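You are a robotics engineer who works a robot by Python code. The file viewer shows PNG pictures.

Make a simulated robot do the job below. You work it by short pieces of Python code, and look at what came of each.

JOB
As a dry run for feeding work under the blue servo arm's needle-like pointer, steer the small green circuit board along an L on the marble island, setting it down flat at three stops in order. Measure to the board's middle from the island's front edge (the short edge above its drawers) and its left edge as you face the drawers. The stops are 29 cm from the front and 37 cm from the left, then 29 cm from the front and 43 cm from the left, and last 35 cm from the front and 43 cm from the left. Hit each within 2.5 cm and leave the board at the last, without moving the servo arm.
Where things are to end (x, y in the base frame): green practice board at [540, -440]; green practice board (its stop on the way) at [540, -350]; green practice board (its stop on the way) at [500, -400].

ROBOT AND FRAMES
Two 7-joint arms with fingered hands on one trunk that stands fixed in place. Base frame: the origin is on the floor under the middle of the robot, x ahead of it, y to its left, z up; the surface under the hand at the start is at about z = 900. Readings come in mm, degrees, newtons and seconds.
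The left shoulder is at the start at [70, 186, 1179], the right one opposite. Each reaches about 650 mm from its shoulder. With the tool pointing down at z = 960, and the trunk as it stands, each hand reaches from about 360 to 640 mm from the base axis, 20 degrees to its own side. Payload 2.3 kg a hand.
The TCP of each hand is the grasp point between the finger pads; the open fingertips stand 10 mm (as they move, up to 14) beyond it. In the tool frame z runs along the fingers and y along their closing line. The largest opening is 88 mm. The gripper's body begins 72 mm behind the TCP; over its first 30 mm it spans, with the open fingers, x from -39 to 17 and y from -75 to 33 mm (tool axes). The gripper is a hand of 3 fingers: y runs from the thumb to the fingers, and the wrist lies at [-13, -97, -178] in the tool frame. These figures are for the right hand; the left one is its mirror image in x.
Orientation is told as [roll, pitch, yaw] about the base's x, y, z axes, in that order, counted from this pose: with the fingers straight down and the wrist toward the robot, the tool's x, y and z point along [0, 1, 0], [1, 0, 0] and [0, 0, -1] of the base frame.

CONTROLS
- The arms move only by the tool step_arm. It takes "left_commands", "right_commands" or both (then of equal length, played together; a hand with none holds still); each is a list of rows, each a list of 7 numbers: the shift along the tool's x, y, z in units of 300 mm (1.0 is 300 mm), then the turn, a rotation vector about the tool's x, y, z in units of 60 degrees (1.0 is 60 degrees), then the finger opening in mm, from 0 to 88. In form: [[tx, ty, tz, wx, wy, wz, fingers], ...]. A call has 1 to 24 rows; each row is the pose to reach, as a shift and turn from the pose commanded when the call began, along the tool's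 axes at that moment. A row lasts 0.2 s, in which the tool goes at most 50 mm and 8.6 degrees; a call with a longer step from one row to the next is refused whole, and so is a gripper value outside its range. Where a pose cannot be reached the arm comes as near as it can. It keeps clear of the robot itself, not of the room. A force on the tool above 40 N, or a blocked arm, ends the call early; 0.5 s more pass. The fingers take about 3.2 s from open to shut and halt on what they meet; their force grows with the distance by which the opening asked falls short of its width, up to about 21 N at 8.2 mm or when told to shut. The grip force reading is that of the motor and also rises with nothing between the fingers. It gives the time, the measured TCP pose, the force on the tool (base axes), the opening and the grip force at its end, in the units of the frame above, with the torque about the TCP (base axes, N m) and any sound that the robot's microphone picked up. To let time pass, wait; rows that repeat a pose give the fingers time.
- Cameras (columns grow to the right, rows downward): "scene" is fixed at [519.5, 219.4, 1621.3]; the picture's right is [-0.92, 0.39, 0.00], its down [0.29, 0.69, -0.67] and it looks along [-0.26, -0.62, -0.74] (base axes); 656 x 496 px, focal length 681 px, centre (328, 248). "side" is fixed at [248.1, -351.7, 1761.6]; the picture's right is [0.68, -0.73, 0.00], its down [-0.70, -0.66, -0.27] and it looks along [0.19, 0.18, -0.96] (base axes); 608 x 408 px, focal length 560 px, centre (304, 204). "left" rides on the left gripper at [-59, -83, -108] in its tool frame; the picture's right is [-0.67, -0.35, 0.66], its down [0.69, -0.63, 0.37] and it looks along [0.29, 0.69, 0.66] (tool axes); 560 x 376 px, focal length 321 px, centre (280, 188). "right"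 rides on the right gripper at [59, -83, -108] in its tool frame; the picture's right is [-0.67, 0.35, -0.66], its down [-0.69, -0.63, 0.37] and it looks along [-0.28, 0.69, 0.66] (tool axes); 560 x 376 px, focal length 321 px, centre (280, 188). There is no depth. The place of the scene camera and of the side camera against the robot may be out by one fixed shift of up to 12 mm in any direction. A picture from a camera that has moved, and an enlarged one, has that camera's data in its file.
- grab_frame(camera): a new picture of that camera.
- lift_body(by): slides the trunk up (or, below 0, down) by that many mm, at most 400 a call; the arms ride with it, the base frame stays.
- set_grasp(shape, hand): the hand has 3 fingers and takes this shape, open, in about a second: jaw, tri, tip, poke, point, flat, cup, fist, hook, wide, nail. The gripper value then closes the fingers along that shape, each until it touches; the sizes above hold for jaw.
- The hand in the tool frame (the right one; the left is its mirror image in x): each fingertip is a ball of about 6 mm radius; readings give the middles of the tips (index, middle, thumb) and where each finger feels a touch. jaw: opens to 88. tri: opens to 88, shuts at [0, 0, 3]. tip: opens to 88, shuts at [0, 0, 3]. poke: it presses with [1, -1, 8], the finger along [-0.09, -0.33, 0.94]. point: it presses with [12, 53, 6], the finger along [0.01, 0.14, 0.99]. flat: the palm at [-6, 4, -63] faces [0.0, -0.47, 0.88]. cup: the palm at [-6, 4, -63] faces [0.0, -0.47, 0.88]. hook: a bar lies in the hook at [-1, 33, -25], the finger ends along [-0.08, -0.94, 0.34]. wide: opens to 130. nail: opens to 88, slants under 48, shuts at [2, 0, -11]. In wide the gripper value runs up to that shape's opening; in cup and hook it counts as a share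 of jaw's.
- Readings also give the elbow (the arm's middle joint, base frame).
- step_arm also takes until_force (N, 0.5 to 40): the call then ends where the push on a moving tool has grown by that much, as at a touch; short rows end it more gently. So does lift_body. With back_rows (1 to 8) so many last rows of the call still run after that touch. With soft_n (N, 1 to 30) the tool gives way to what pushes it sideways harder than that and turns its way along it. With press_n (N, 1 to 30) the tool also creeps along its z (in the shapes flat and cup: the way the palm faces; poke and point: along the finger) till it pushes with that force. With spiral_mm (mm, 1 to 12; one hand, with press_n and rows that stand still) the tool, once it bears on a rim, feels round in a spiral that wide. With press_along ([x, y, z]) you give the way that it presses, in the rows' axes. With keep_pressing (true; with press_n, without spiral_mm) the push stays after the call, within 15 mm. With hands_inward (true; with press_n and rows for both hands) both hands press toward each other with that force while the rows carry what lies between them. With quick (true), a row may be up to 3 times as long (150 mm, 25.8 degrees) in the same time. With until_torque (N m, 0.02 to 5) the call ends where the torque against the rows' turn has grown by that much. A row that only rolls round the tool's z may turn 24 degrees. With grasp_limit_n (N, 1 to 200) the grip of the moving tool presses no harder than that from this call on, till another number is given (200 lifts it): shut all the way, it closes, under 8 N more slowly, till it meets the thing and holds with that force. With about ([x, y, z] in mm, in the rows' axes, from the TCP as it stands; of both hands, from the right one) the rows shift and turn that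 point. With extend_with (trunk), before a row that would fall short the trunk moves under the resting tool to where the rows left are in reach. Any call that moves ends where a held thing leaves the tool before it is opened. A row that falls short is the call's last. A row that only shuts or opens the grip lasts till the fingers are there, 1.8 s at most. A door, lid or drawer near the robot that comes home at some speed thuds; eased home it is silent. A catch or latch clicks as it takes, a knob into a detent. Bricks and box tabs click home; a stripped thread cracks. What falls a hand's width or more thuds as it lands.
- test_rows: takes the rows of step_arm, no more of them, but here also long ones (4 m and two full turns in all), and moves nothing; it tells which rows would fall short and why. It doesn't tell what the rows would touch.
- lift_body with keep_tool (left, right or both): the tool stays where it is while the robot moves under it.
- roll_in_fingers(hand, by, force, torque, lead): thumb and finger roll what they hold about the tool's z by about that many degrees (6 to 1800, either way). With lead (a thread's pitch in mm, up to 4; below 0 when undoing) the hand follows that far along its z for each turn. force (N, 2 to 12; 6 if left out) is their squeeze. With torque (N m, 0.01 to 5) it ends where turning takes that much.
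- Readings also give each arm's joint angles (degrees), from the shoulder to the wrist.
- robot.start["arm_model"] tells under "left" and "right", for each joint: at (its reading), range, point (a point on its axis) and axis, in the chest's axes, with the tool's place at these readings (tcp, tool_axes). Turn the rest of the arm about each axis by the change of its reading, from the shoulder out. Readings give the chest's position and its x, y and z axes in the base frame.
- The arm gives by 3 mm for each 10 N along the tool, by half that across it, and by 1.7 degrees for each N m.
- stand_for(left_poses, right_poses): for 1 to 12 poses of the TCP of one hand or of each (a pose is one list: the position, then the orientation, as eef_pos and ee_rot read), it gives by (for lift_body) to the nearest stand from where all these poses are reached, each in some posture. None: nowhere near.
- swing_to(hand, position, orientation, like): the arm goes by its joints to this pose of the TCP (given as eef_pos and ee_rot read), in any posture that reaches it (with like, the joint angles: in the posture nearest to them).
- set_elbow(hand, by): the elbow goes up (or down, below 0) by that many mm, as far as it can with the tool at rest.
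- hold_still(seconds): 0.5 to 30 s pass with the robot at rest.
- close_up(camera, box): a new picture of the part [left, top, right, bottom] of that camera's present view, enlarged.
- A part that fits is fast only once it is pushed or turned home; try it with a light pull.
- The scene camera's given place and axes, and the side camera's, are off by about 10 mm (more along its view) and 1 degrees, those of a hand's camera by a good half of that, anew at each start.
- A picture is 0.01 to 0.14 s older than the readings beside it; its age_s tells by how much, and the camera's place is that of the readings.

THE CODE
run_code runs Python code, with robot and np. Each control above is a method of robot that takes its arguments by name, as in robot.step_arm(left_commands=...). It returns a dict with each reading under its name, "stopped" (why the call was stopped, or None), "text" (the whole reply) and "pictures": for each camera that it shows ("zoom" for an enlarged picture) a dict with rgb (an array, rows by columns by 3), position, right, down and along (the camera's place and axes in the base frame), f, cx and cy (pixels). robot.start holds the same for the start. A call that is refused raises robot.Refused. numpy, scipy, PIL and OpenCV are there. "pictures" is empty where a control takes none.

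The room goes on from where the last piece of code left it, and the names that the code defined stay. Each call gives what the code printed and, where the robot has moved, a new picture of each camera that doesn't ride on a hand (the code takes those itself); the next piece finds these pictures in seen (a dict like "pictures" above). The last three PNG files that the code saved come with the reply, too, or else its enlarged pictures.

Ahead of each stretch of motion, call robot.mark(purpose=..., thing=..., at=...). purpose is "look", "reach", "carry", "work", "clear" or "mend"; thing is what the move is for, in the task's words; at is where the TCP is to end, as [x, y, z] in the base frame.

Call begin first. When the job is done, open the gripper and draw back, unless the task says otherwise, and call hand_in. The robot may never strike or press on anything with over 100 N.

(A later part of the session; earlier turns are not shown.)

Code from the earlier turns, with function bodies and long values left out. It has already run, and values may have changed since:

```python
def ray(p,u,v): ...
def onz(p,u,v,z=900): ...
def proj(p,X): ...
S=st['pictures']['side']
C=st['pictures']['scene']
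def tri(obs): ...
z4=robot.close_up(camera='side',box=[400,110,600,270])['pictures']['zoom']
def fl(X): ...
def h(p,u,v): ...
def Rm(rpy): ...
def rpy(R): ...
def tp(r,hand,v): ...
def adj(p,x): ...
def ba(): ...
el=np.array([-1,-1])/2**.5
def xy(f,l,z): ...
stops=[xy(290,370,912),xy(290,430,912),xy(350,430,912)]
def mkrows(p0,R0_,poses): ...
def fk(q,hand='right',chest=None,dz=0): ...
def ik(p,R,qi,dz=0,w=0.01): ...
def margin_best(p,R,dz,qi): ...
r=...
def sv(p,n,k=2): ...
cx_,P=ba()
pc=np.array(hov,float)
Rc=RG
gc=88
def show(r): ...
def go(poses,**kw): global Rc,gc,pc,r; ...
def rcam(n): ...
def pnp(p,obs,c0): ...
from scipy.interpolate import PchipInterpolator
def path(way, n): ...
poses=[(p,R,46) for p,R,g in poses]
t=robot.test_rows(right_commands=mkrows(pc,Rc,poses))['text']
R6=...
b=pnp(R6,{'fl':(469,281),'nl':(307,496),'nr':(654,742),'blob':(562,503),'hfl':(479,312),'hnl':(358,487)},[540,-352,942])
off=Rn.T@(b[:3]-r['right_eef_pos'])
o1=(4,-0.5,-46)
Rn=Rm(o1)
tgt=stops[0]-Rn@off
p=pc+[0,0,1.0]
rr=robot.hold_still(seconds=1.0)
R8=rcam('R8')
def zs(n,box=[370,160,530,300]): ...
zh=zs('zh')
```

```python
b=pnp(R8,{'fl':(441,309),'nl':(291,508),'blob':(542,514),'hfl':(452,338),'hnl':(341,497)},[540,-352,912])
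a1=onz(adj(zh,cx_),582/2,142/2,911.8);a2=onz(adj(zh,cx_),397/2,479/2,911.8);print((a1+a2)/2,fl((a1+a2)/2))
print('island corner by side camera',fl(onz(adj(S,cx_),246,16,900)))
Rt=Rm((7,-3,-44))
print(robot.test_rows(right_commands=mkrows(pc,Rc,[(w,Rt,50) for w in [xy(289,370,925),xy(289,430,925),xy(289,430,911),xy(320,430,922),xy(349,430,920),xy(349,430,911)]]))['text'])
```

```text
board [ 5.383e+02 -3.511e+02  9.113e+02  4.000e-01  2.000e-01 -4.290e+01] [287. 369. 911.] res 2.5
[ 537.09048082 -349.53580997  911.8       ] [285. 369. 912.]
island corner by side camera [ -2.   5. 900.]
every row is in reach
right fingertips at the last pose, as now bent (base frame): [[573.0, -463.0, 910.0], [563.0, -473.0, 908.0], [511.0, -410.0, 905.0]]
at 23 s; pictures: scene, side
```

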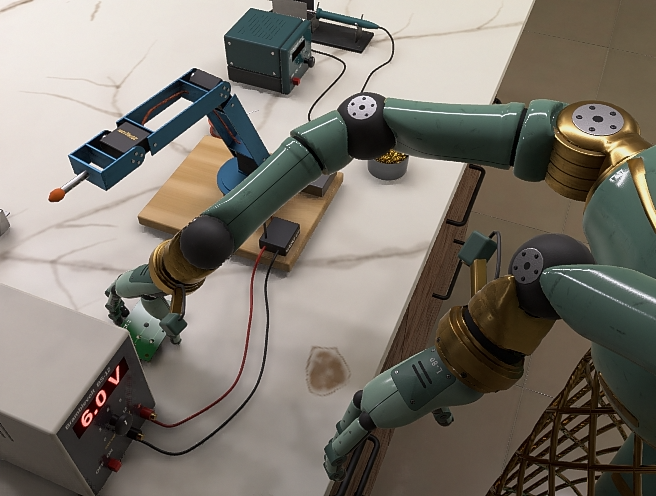

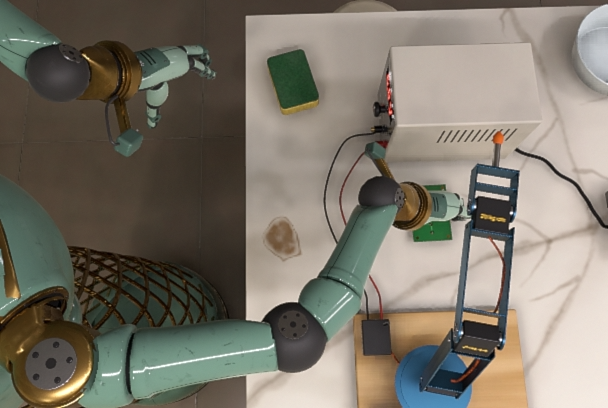

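```python
robot.mark(purpose='reach',thing='green circuit board',at=[539,-350,913])
RG=Rm((4,-1.5,-44));p=np.array([539.0,-350.0,913.2])
go([(p,RG,65),(p,RG,53),(p,RG,53)],grasp_limit_n=8)
R9=rcam('R9')
```

```text
stopped None
time_s: 24.9
right_eef_pos: [540.2, -349.0, 912.0]
right_ee_rot: [3.9, -1.3, -44.1]
right_ft_force: [0.1, 0.3, -0.2]
right_mean force: [0.06, -0.03, -0.24]
right_torque: [0.0, 0.02, 0.02]
right_grip_width: 50.5
right_grip_force: 2.5
right_fingertips: [[5.2, 29.0, 2.7], [-8.5, 28.3, 3.4], [0.0, -31.5, 3.4]]
right_touch: [[6.1, 31.2, -8.8], -, [0.5, -28.1, 0.7]]
right_joint angles: [85.6, 45.2, 73.9, 63.1, 56.6, 54.8, -98.8]
right_elbow: [245.5, -330.8, 1152.7]
right joints allow a turn about the tool's z of: [30.0, -30.0]
trunk travel left (down, up): [-732.0, 108.0]
chest position: [5.8, -2.9, 1174.3]
tips [array([315., 360., 910.]), array([315., 374., 909.]), array([255., 366., 908.])] [np.float64(910.3), np.float64(908.7), np.float64(907.9)] tcp [287. 366. 912.] wrist [ 186.  393. 1086.]
at 25 s; pictures: scene, side, R9.png
```

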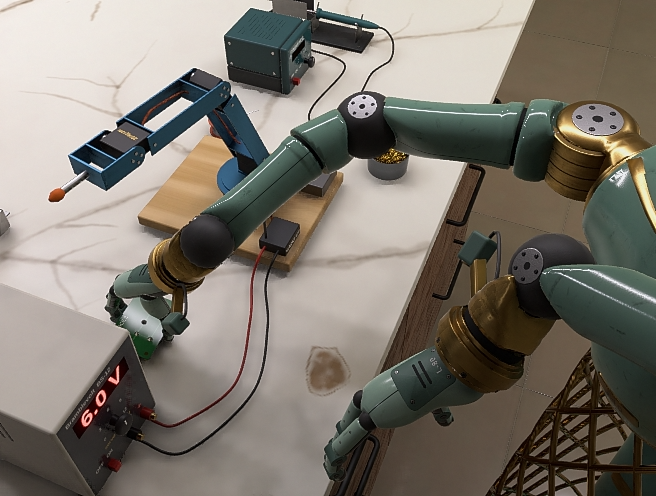

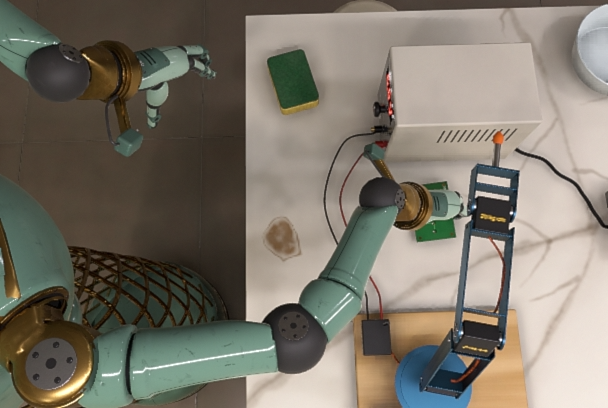

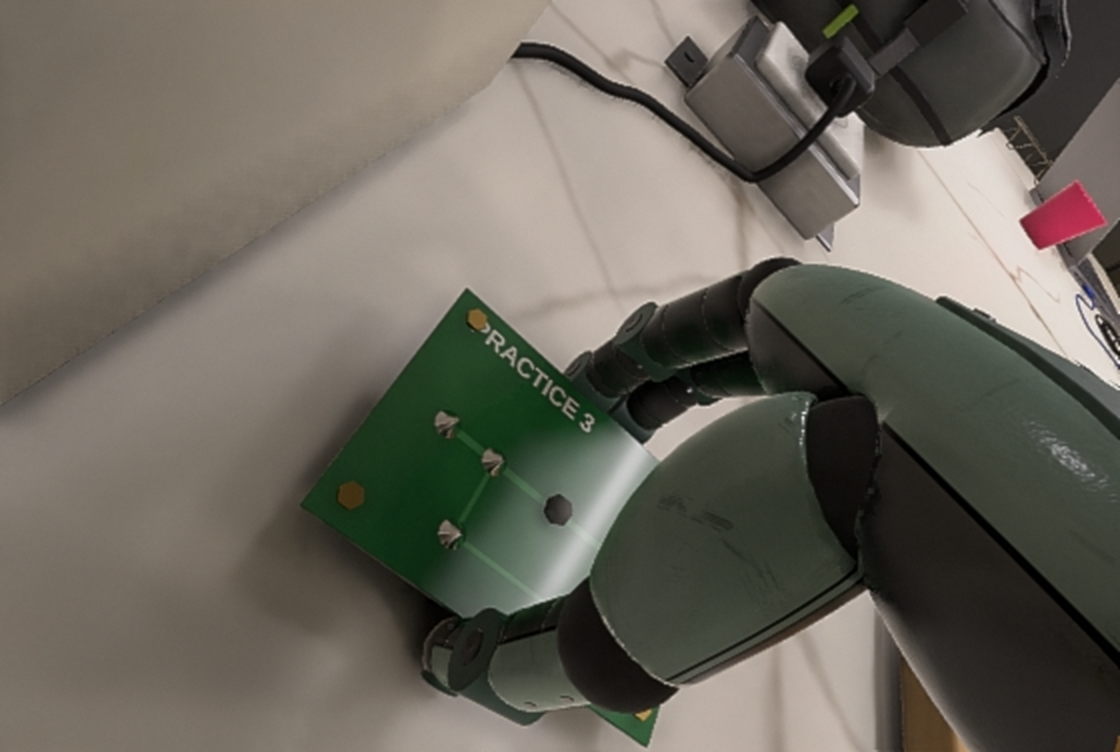

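```python
robot.mark(purpose='carry',thing='green circuit board',at=[497,-396,911])
o2=(5,-1,-46)
poses=path([(xy(288,374,923),(4,-1.5,-44),47),(xy(288,400,927),(5,-1.5,-45),47),(xy(289,426,923),o2,47),(xy(289,431,915),o2,47)],8)
go([(p,R,47) for p,R,g in poses])
if not r['stopped'] and 'right_touch' in r:
    go([(xy(289,431,912.5),Rc,47),(xy(289,431,911),Rc,47)],until_force=2.5)
    robot.mark(purpose='clear',thing='green circuit board',at=[497,-396,911])
    p=np.r_[pc[:2],911.5]
    go([(p,Rc,51),(p,Rc,55),(p,Rc,60),(p,Rc,68)])
    rr=robot.hold_still(seconds=1.0)
R10=rcam('R10');zi=zs('zi',[370,180,530,320])
```

```text
stopped None
time_s: 27.0
right_eef_pos: [497.5, -395.9, 913.9]
right_ee_rot: [4.9, -0.7, -46.0]
right_ft_force: [0.1, 0.2, -0.4]
right_torque: [0.02, -0.01, 0.01]
right_grip_width: 48.1
right_grip_force: 3.0
right_fingertips: [[5.2, 29.0, 2.7], [-8.5, 28.3, 3.4], [-0.6, -32.4, 1.9]]
right_touch: [[6.6, 30.8, -9.3], -, [0.3, -28.8, -0.1]]
right_joint angles: [87.6, 59.4, 72.0, 75.2, 54.8, 53.1, -97.7]
right_elbow: [204.6, -375.9, 1165.4]
right joints allow a turn about the tool's z of: [50.0, -30.0]
trunk travel left (down, up): [-732.0, 108.0]
chest position: [5.3, -3.4, 1174.3]
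tips [array([319., 425., 912.]), array([318., 438., 910.]), array([257., 429., 912.])] [np.float64(912.0), np.float64(910.1), np.float64(911.6)] tcp [289. 429. 914.] wrist [ 190.  456. 1089.]
stopped None
time_s: 27.7
right_eef_pos: [497.6, -398.0, 911.5]
right_ee_rot: [4.9, -0.7, -46.0]
right_ft_force: [0.5, -0.5, -0.3]
right_torque: [0.0, -0.02, -0.04]
right_grip_width: 48.1
right_grip_force: 3.3
right_fingertips: [[5.2, 29.0, 2.7], [-8.5, 28.3, 3.4], [-0.1, -31.8, 2.7]]
right_touch: [[6.0, 30.3, -8.9], [-13.3, 26.5, 9.7], [1.1, -28.8, -0.8]]
right_joint angles: [87.1, 59.3, 71.8, 74.8, 54.5, 52.4, -97.4]
right_elbow: [203.2, -371.1, 1161.7]
right joints allow a turn about the tool's z of: [50.0, -30.0]
trunk travel left (down, up): [-732.0, 108.0]
chest position: [5.3, -3.4, 1174.3]
tips [array([320., 426., 910.]), array([319., 440., 908.]), array([259., 430., 908.])] [np.float64(909.6), np.float64(907.7), np.float64(908.4)] tcp [291. 431. 912.] wrist [ 191.  457. 1087.]
stopped None
time_s: 29.3
right_eef_pos: [497.5, -398.0, 911.7]
right_ee_rot: [4.8, -0.8, -46.0]
right_ft_force: [0.0, -0.7, 0.2]
right_mean force: [-0.16, -0.04, -0.04]
right_torque: [0.0, 0.01, 0.01]
right_grip_width: 66.7
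right_grip_force: 0.1
right_fingertips: [[6.5, 38.8, 3.1], [-9.1, 39.8, 3.2], [0.6, -41.7, 3.2]]
right_joint angles: [87.1, 59.3, 71.8, 74.8, 54.5, 52.4, -97.4]
right_elbow: [203.2, -371.1, 1161.7]
right joints allow a turn about the tool's z of: [50.0, -30.0]
trunk travel left (down, up): [-732.0, 108.0]
chest position: [5.1, -3.3, 1174.3]
tips [array([330., 425., 910.]), array([331., 440., 908.]), array([249., 429., 908.])] [np.float64(909.7), np.float64(908.3), np.float64(908.0)] tcp [291. 431. 912.] wrist [ 191.  457. 1087.]
at 30 s; pictures: scene, side, R10.png, zi.png
```

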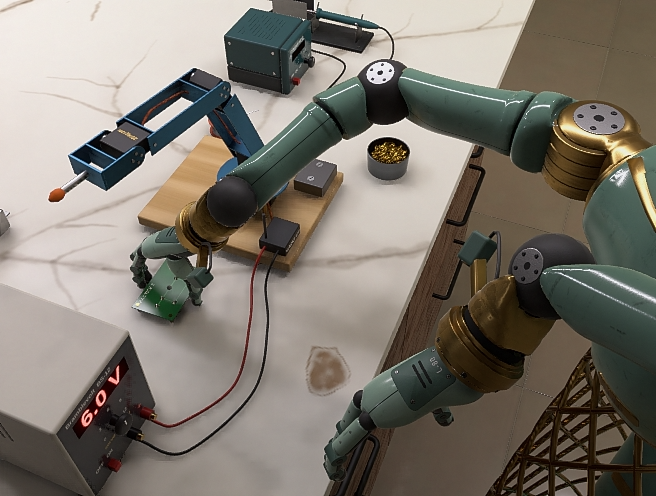

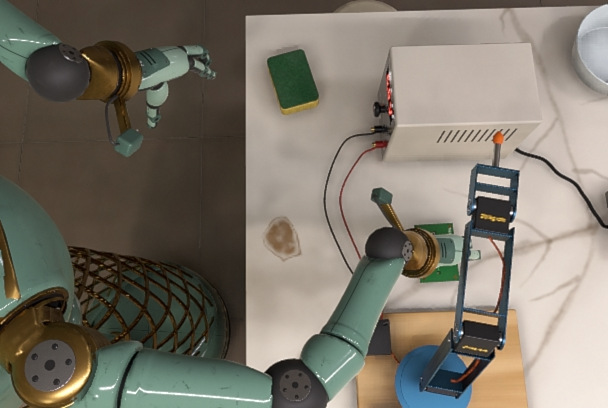

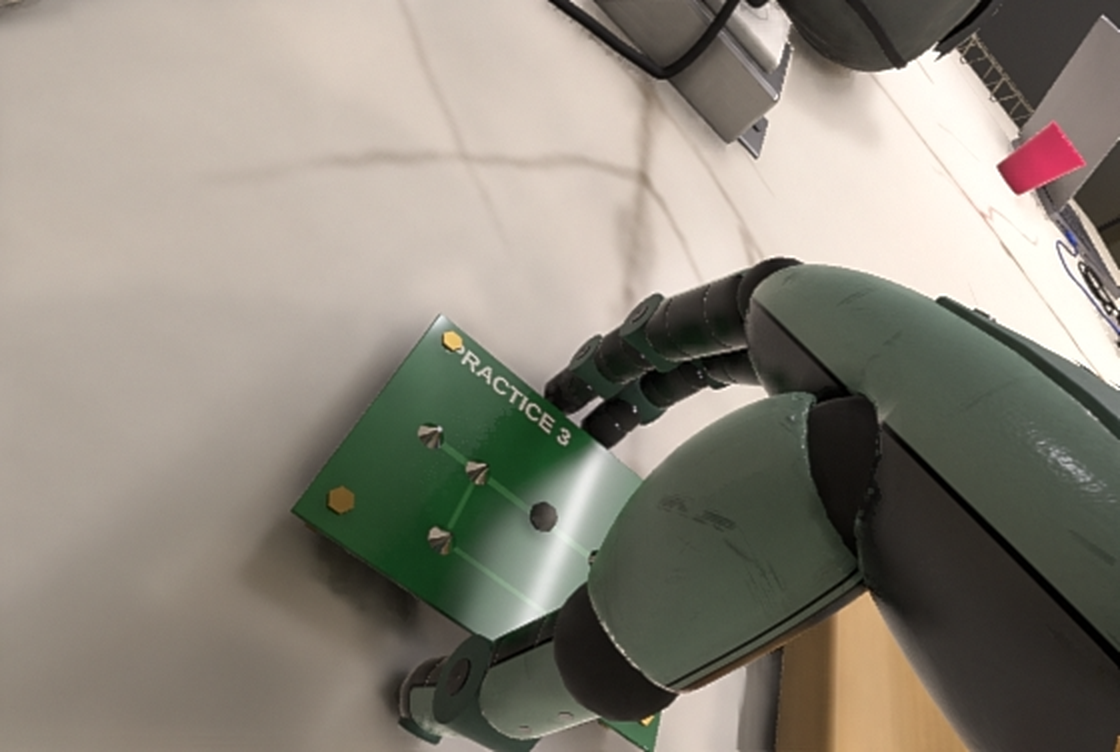

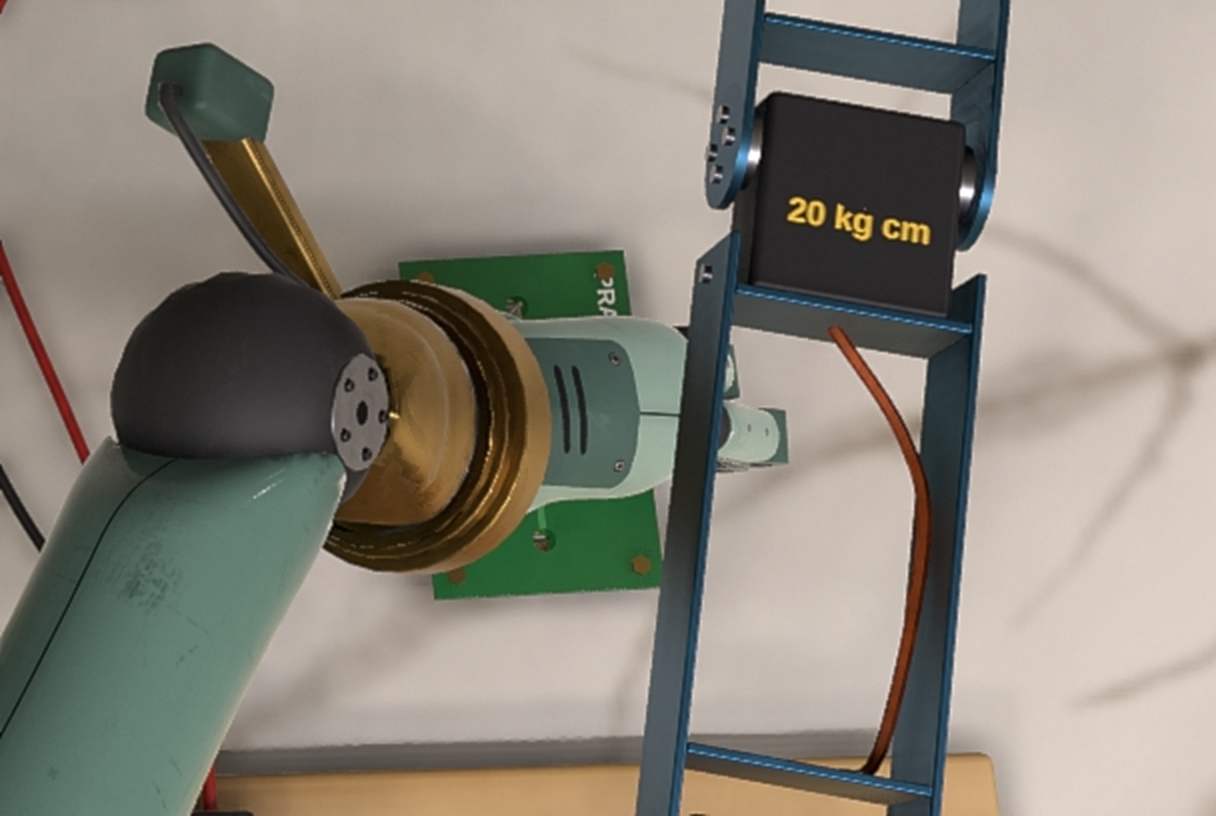

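```python
b=pnp(R10,{'fl':(440,313),'nl':(291,510),'blob':(543,516),'hfl':(451,341),'hnl':(341,500)},[497,-398,912])
a1=onz(adj(zi,cx_),623/2,250/2,911.8);a2=onz(adj(zi,cx_),436/2,599/2,911.8);print((a1+a2)/2,fl((a1+a2)/2))
print('wrist seen',tri([h(adj(zi,cx_),250,400),(adj(C,cx_),229.5,200)]),tp(r,'right',[-13,-97,-178]))
A=P['frame near bot'];B=P['elbow near']+[0,0,-14];Wd=P['frame far top']-P['frame near top']
cloud=[A+(B-A)*s+Wd*t for s in np.linspace(0,1,40) for t in np.linspace(0,1,8)]
U=P['shoulder near'];dl=np.r_[-el*14,0]
cloud+= [P['elbow near']+(U-P['elbow near'])*s+Wd*t+dl for s in np.linspace(0,1,30) for t in np.linspace(0,1,8)]+[P['ant']]
cloud=np.array(cloud)
def clear(poses):
    q=np.array(r['right_joint angles'])
    for p,R,g in poses:
        q,e=ik(np.array(p),R,q,-5);el_=fk(q,dz=-5)[2][3];w=p+R@[-13,-97,-178]
        c=[np.linalg.norm(cloud-w,axis=1).min()-35,min(np.linalg.norm(cloud-(w+(el_-w)*s),axis=1).min() for s in np.linspace(.15,1,12))-37,np.linalg.norm(cloud-(w+R@[0,.607,.795]*68),axis=1).min()-47]
        print(fl(p),'wrist',fl(w),'clear',np.round(c),'q',q.round(0),round(e,1))
o3=(7,-2.5,-46)
poses3=path([(xy(296,430,919),(6,-2,-46),47),(xy(320,430,921),(7,-3,-46),47),(xy(343,430,917),o3,47),(xy(348,430,912),o3,47)],9)
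clear(poses3);print(robot.test_rows(right_commands=mkrows(pc,Rc,poses3))['text'])
```

```text
board [ 4.981e+02 -3.976e+02  9.119e+02  5.000e-01  8.000e-01 -4.300e+01] [291. 430. 912.] res 2.5
[ 496.68754173 -397.32379696  911.8       ] [290. 431. 912.]
wrist seen (array([ 410.6, -342.8, 1089.2]), [1.3, 1.3]) [ 408.38195967 -345.8058689  1086.61640165]
[291. 431. 914.] wrist [ 189.  458. 1088.] clear [55. 59. 55.] q [ 87.  59.  72.  72.  55.  51. -99.] 0.0
[295. 430. 918.] wrist [ 191.  460. 1091.] clear [51. 56. 57.] q [ 87.  59.  72.  72.  55.  51. -99.] 0.0
[302. 430. 920.] wrist [ 197.  461. 1091.] clear [46. 52. 54.] q [  87.   58.   72.   69.   56.   49. -100.] 0.0
[312. 430. 921.] wrist [ 206.  462. 1091.] clear [39. 45. 52.] q [  86.   57.   73.   65.   58.   47. -103.] 0.0
[323. 430. 921.] wrist [ 217.  463. 1091.] clear [31. 37. 51.] q [  85.   54.   74.   59.   61.   45. -108.] 0.0
[334. 430. 920.] wrist [ 228.  463. 1090.] clear [25. 30. 52.] q [  84.   51.   75.   51.   66.   43. -114.] 0.0
[342. 430. 917.] wrist [ 237.  463. 1088.] clear [22. 26. 54.] q [  83.   48.   76.   44.   70.   42. -119.] 0.0
[346. 430. 914.] wrist [ 241.  463. 1085.] clear [22. 26. 57.] q [  81.   46.   77.   40.   72.   41. -123.] 0.0
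[348. 430. 912.] wrist [ 243.  463. 1083.] clear [24. 27. 59.] q [  80.   45.   78.   37.   73.   40. -125.] 0.0
every row is in reach
right fingertips at the last pose, as now bent (base frame): [[571.0, -462.0, 910.0], [561.0, -473.0, 909.0], [511.0, -408.0, 906.0]]
at 30 s; pictures: scene, side
```

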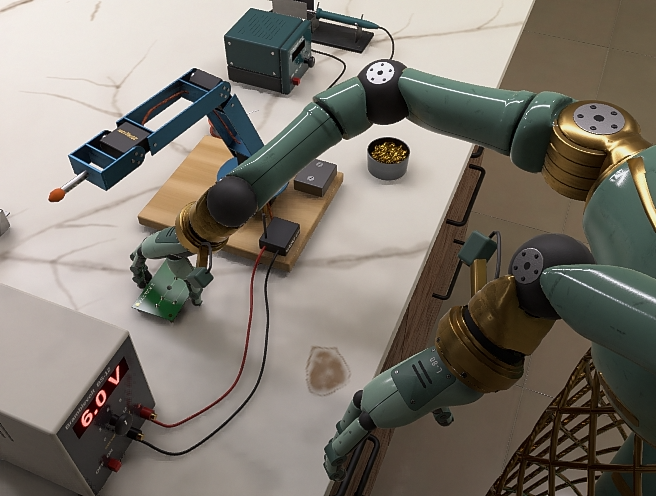

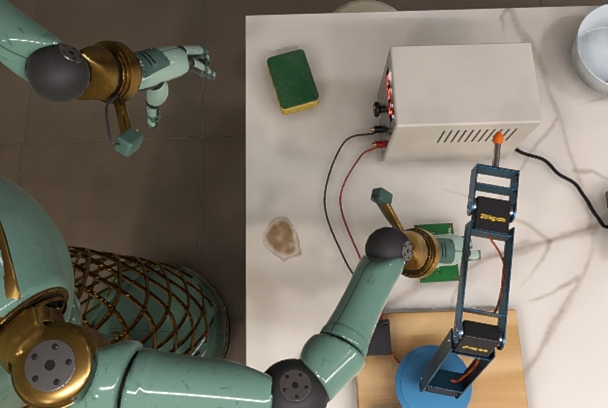

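```python
robot.mark(purpose='reach',thing='green circuit board',at=[497,-397,912])
go([(pc,Rc,48),(pc,Rc,48)],grasp_limit_n=9)
if not r['stopped'] and 'right_touch' in r and r['right_grip_force']>1.5:
    robot.mark(purpose='carry',thing='green circuit board',at=[539,-438,912])
    poses3=path([(xy(296,430,919),(6,-2,-46),48),(xy(320,430,921),(7,-3,-46),48),(xy(344,430,918),o3,48),(xy(349,430,912.5),o3,48)],10)
    go([(p,R,48) for p,R,g in poses3],until_force=3)
R11=rcam('R11');zj=zs('zj',[400,180,560,320])
```

```text
stopped None
time_s: 31.8
right_eef_pos: [497.5, -398.0, 911.5]
right_ee_rot: [4.8, -0.6, -46.0]
right_ft_force: [0.0, -0.5, -0.3]
right_mean force: [-0.09, -0.12, 0.22]
right_torque: [0.01, 0.0, -0.03]
right_grip_width: 47.4
right_grip_force: 3.2
right_fingertips: [[5.0, 31.3, 2.9], [-8.9, 27.6, 3.1], [0.2, -30.7, 2.9]]
right_touch: [[6.5, 32.2, -9.5], -, [-0.5, -27.1, -2.0]]
right_joint angles: [87.1, 59.3, 71.8, 74.8, 54.5, 52.5, -97.4]
right_elbow: [203.2, -371.1, 1161.7]
right joints allow a turn about the tool's z of: [50.0, -30.0]
trunk travel left (down, up): [-732.0, 108.0]
chest position: [5.3, -3.4, 1174.3]
tips [array([322., 426., 909.]), array([318., 440., 908.]), array([260., 430., 908.])] [np.float64(909.4), np.float64(908.0), np.float64(908.3)] tcp [291. 431. 912.] wrist [ 192.  457. 1087.]
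stopped None
time_s: 35.1
right_eef_pos: [540.4, -440.3, 912.7]
right_ee_rot: [7.1, -2.5, -46.0]
right_ft_force: [0.7, 0.7, 0.0]
right_torque: [0.04, 0.03, 0.02]
right_grip_width: 49.6
right_grip_force: 3.8
right_fingertips: [[5.0, 31.3, 2.9], [-9.2, 29.7, 2.8], [-0.1, -31.9, 3.1]]
right_touch: [[5.8, 32.4, -8.9], -, [-1.0, -28.9, 2.0]]
right_joint angles: [81.9, 46.9, 75.3, 40.5, 72.7, 40.0, -121.8]
right_elbow: [240.0, -338.9, 1145.0]
right joints allow a turn about the tool's z of: [20.0, -10.0]
trunk travel left (down, up): [-732.0, 108.0]
chest position: [5.3, -3.2, 1174.4]
tips [array([383., 426., 912.]), array([381., 440., 910.]), array([319., 430., 908.])] [np.float64(911.8), np.float64(910.1), np.float64(908.2)] tcp [351. 431. 913.] wrist [ 246.  464. 1083.]
at 35 s; pictures: scene, side, R11.png, zj.png
```

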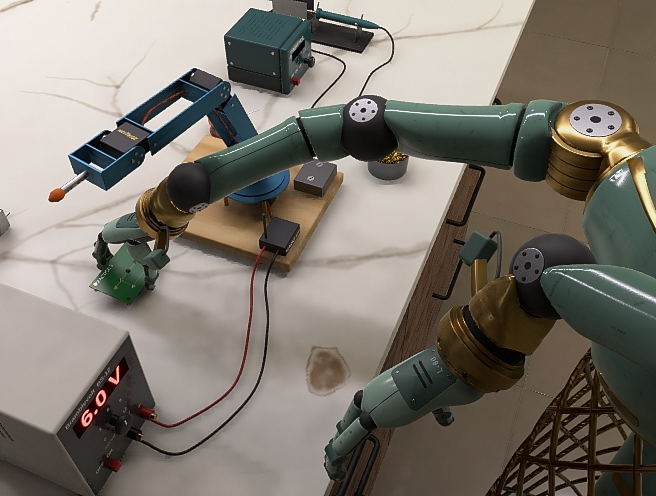

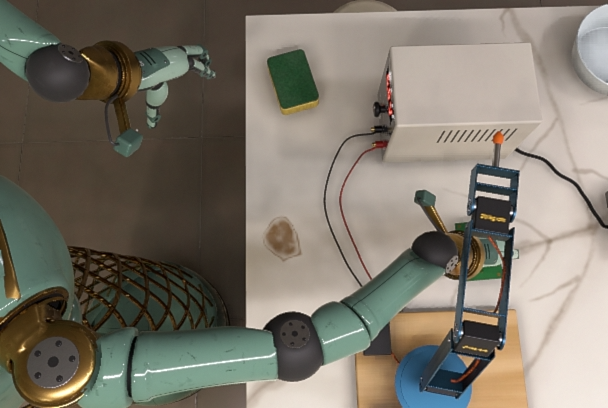

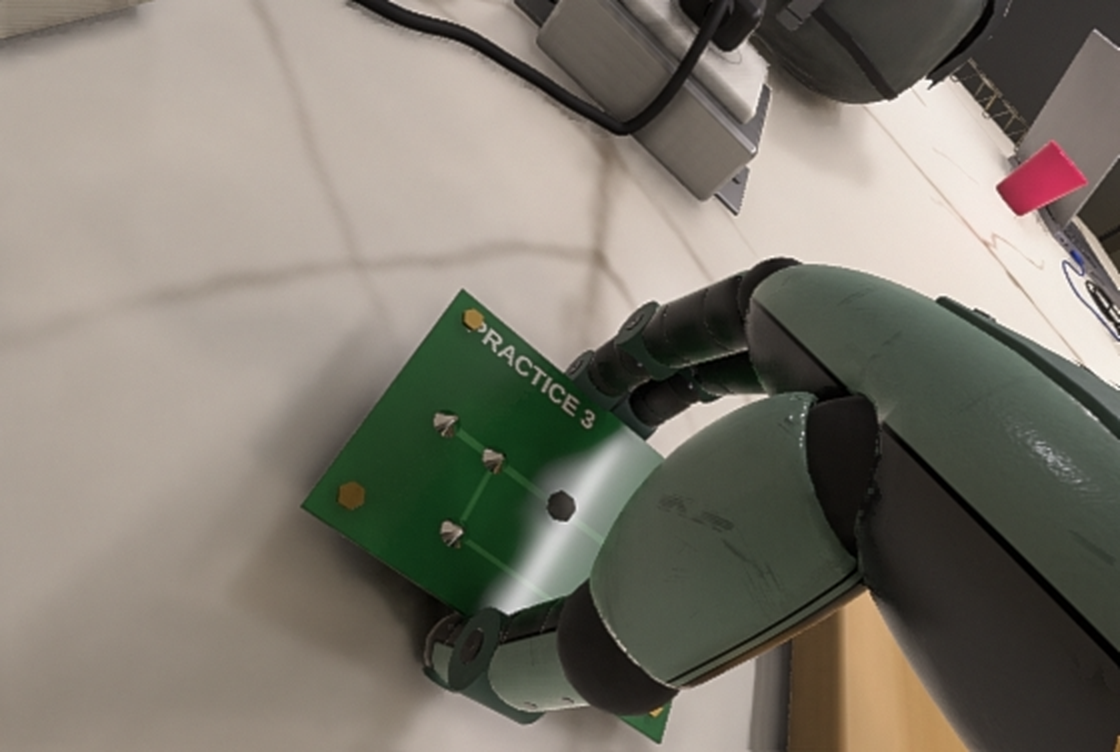

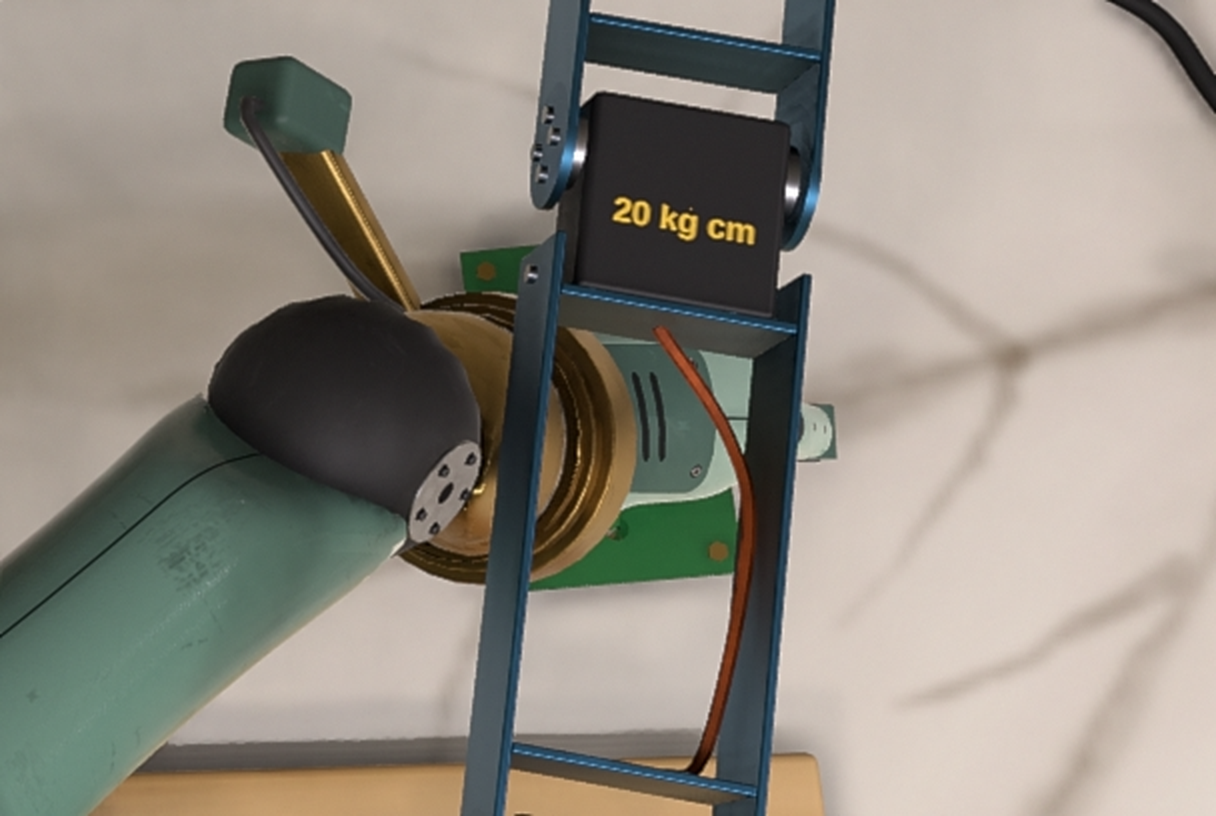

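```python
robot.mark(purpose='clear',thing='green circuit board',at=[float(a) for a in xy(205,425,980)])
p=np.r_[pc[:2],912]
go([(p,Rc,52),(p,Rc,56),(p,Rc,61),(p,Rc,78)])
R12=rcam('R12')
out=[(xy(349,430,916),Rm((7,-5,-46)),80),(xy(349,430,922),Rm((7,-9,-46)),82),(xy(345,430,929),Rm((7,-12,-46)),84),(xy(333,430,936),Rm((7,-14,-46)),86),(xy(310,429,943),Rm((7,-14,-45)),88),(xy(280,428,952),Rm((7,-14,-45)),88),(xy(248,427,963),Rm((7,-13,-45)),88),(xy(222,426,973),Rm((7,-12,-45)),88),(xy(209,425,978),Rm((7,-11,-45)),88),(xy(205,425,980),Rm((7,-11,-45)),88)]
clear(out);print(robot.test_rows(right_commands=mkrows(pc,Rc,out))['text'])
```

```text
stopped None
time_s: 37.9
right_eef_pos: [540.0, -439.5, 911.9]
right_ee_rot: [7.1, -2.3, -45.9]
right_ft_force: [-0.5, -0.2, -0.3]
right_mean force: [0.28, -0.44, 1.16]
right_torque: [0.04, -0.01, 0.02]
right_grip_width: 76.3
right_grip_force: 0.2
right_fingertips: [[5.3, 45.4, 2.3], [-9.2, 44.1, 2.6], [-0.2, -44.6, 1.8]]
right_joint angles: [82.2, 47.5, 74.9, 42.0, 71.7, 40.2, -120.5]
right_elbow: [240.3, -341.4, 1145.4]
right joints allow a turn about the tool's z of: [20.0, -20.0]
trunk travel left (down, up): [-732.0, 108.0]
chest position: [5.5, -3.4, 1174.3]
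tips [array([396., 425., 912.]), array([394., 440., 910.]), array([306., 430., 908.])] [np.float64(912.1), np.float64(910.0), np.float64(908.3)] tcp [350. 430. 912.] wrist [ 246.  464. 1083.]
[349. 430. 916.] wrist [ 237.  463. 1082.] clear [27. 30. 58.] q [  82.   48.   74.   43.   68.   39. -117.] 0.0
[349. 430. 922.] wrist [ 225.  462. 1080.] clear [34. 38. 57.] q [  83.   51.   73.   52.   56.   39. -105.] 0.0
[345. 430. 929.] wrist [ 213.  462. 1080.] clear [41. 45. 54.] q [ 84.  54.  72.  60.  47.  41. -96.] 0.0
[333. 430. 936.] wrist [ 196.  462. 1082.] clear [52. 56. 52.] q [ 85.  58.  73.  69.  40.  46. -89.] 0.0
[310. 429. 943.] wrist [ 174.  464. 1089.] clear [66. 70. 51.] q [ 87.  62.  73.  80.  36.  51. -86.] 0.0
[280. 428. 952.] wrist [ 144.  463. 1098.] clear [90. 91. 59.] q [ 89.  66.  73.  93.  33.  59. -82.] 0.0
[248. 427. 963.] wrist [ 114.  462. 1112.] clear [115. 112.  72.] q [ 91.  70.  74. 104.  33.  67. -80.] 0.0
[222. 426. 973.] wrist [  91.  461. 1124.] clear [136. 129.  87.] q [ 92.  71.  74. 112.  35.  73. -79.] 0.0
[209. 425. 978.] wrist [  80.  460. 1131.] clear [146. 137.  95.] q [ 93.  72.  75. 115.  36.  76. -78.] 0.0
[205. 425. 980.] wrist [  76.  460. 1133.] clear [150. 139.  98.] q [ 94.  72.  75. 116.  36.  77. -78.] 0.0
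every row is in reach
right fingertips at the last pose, as now bent (base frame): [[477.0, -361.0, 986.0], [468.0, -371.0, 984.0], [411.0, -302.0, 969.0]]
at 38 s; pictures: scene, side, R12.png
```

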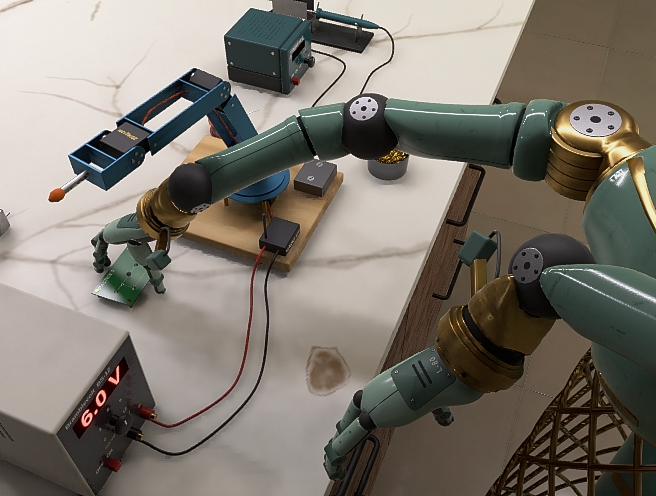

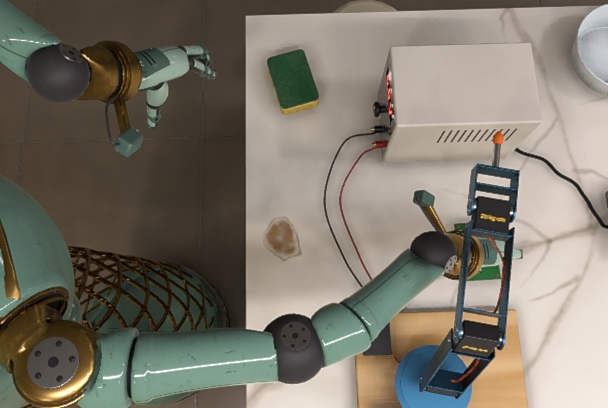

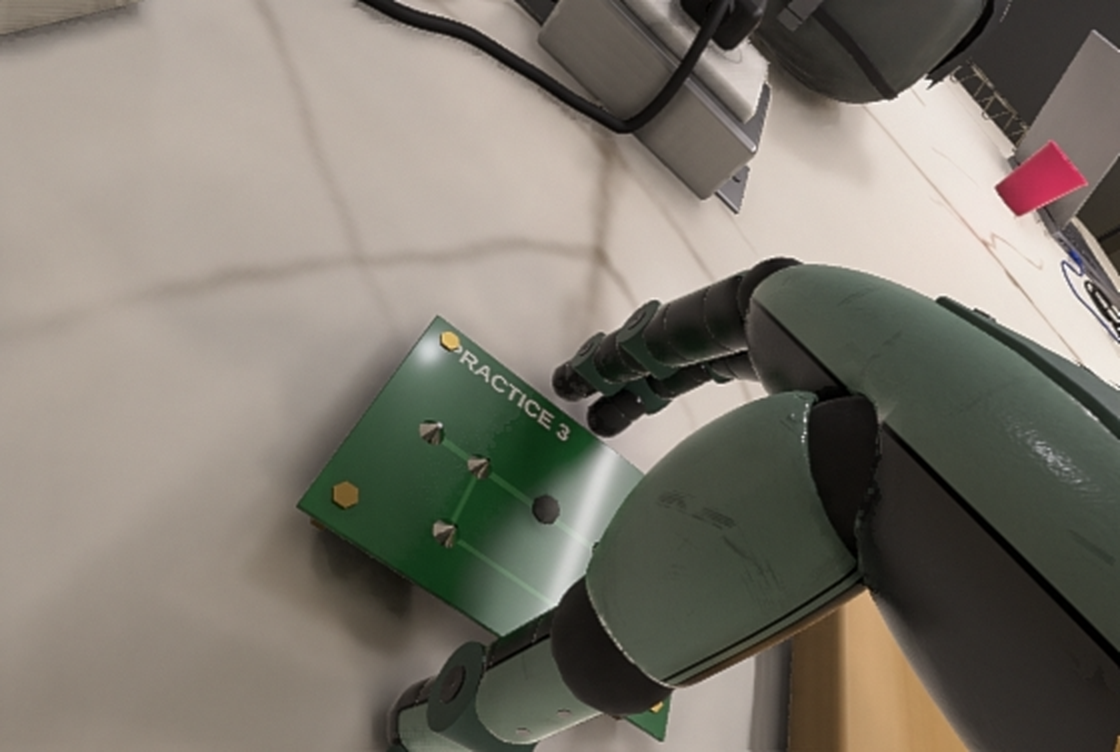

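```python
b=pnp(R12,{'fl':(437,315),'nl':(296,505),'nr':(664,742),'blob':(546,509),'hfl':(449,341),'hnl':(345,494)},[540,-440,912])
if np.linalg.norm(b[:2]-stops[2][:2])<10:
    go(out)
zk=robot.close_up(camera='scene',box=[0,30,400,330])['pictures']['zoom'];zk['n']='scene';sv(zk,'zk')
zl=zs('zl',[400,110,600,270]);R13=rcam('R13')
```

```text
board [ 5.414e+02 -4.416e+02  9.120e+02  3.000e-01  9.000e-01 -4.270e+01] [353. 431. 912.] res 2.5
stopped None
time_s: 41.1
right_eef_pos: [442.2, -332.8, 979.8]
right_ee_rot: [6.8, -11.0, -45.0]
right_ft_force: [-0.5, -0.4, -0.6]
right_torque: [-0.01, 0.01, 0.01]
right_grip_width: 87.1
right_grip_force: 0.0
right_fingertips: [[4.6, 49.0, 3.5], [-9.3, 50.6, 3.3], [-0.7, -50.0, 1.5]]
right_joint angles: [99.0, 71.3, 69.2, 117.7, 36.8, 77.5, -75.7]
right_elbow: [165.7, -395.9, 1180.9]
right joints allow a turn about the tool's z of: [130.0, -50.0]
trunk travel left (down, up): [-732.0, 108.0]
chest position: [4.6, -2.8, 1173.8]
tips [array([254., 419., 986.]), array([256., 433., 985.]), array([157., 424., 969.])] [np.float64(986.3), np.float64(985.2), np.float64(968.7)] tcp [206. 424. 980.] wrist [  77.  458. 1133.]
at 41 s; pictures: scene, side, zk.png, zl.png, R13.png
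```

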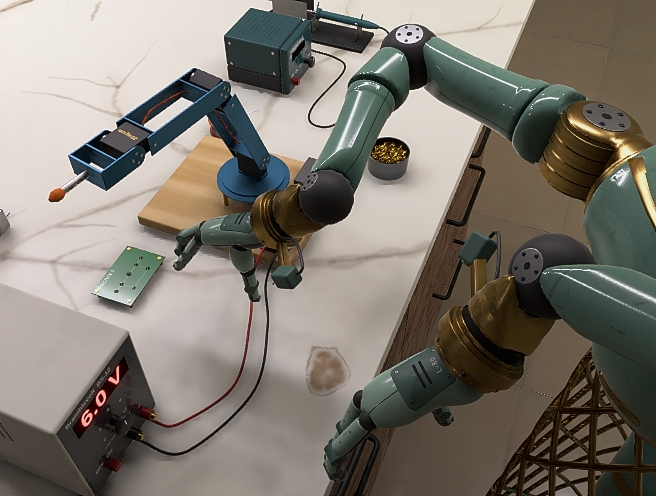

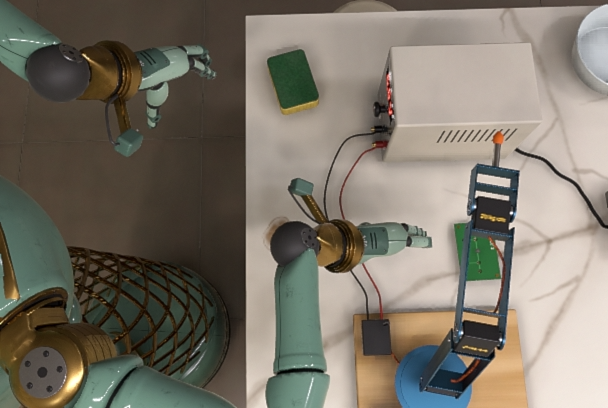

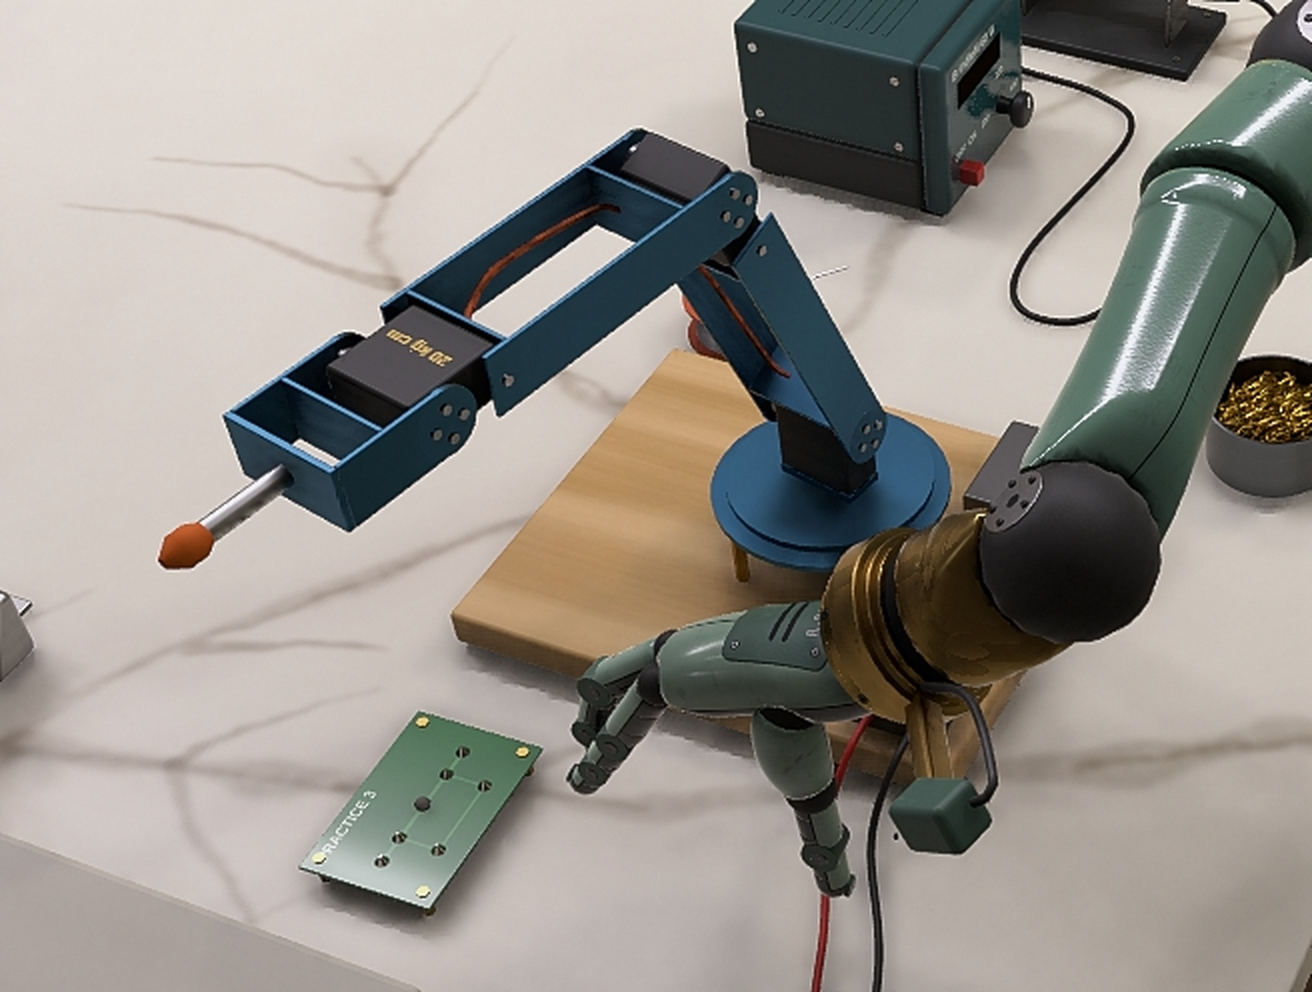

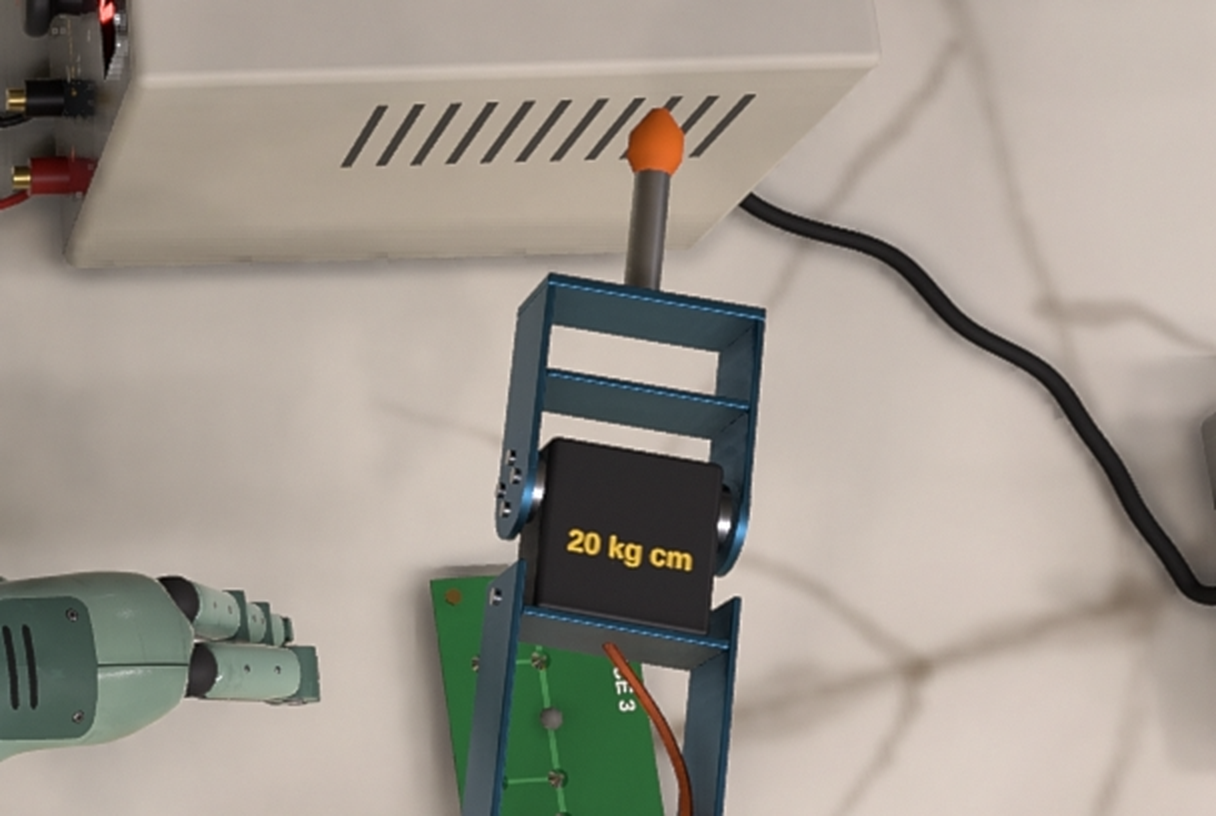

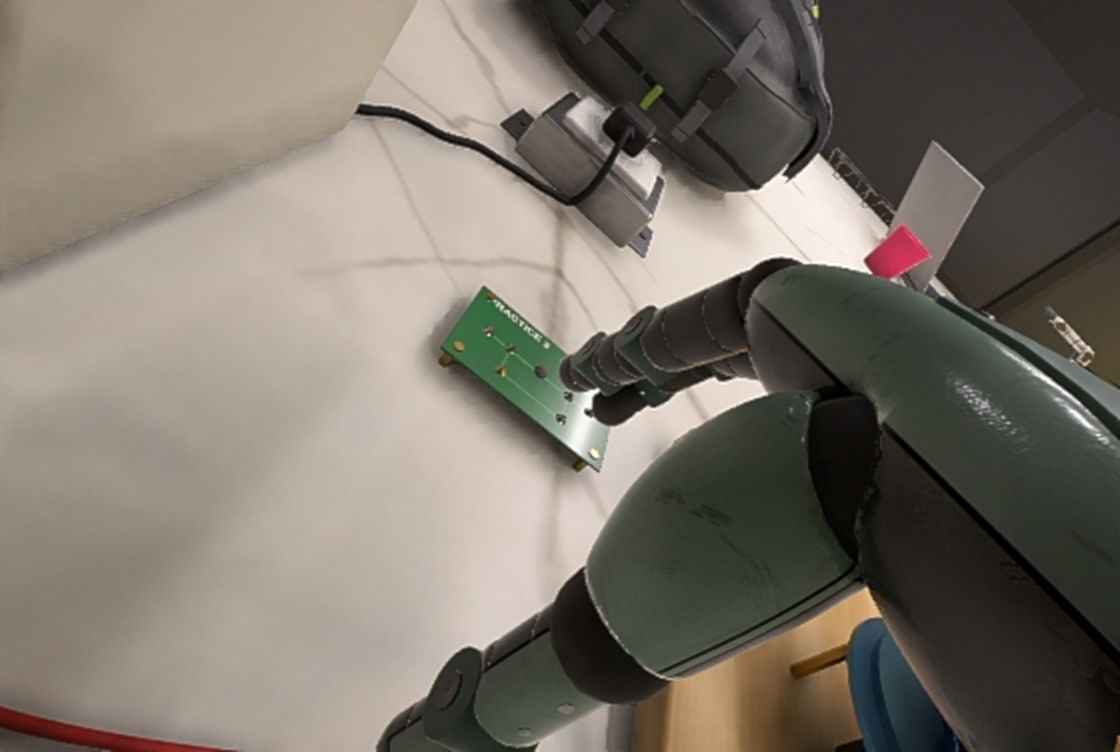

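```python
X,e=tri([h(adj(zk,cx_),422,803),h(adj(zl,cx_),551,718),h(adj(R13,cx_),541,372)]);print(X,e,fl(X))
print('from the seen corner',fl(X)[:2]-fl(onz(adj(S,cx_),246,16,900))[:2])
print('pointer picture change',np.abs(zl['rgb'][50:280,260:380].astype(float)-z4['rgb'][50:280,260:380]).mean())
```

```text
[ 541.3 -440.8  913.1] [0.2, 0.2, 0.2] [352. 430. 913.]
from the seen corner [354. 425.]
pointer picture change 1.760144927536232
at 41 s; pictures: none, as the robot has not moved
```

Request:
hand_in()

```text
Handed in.
```

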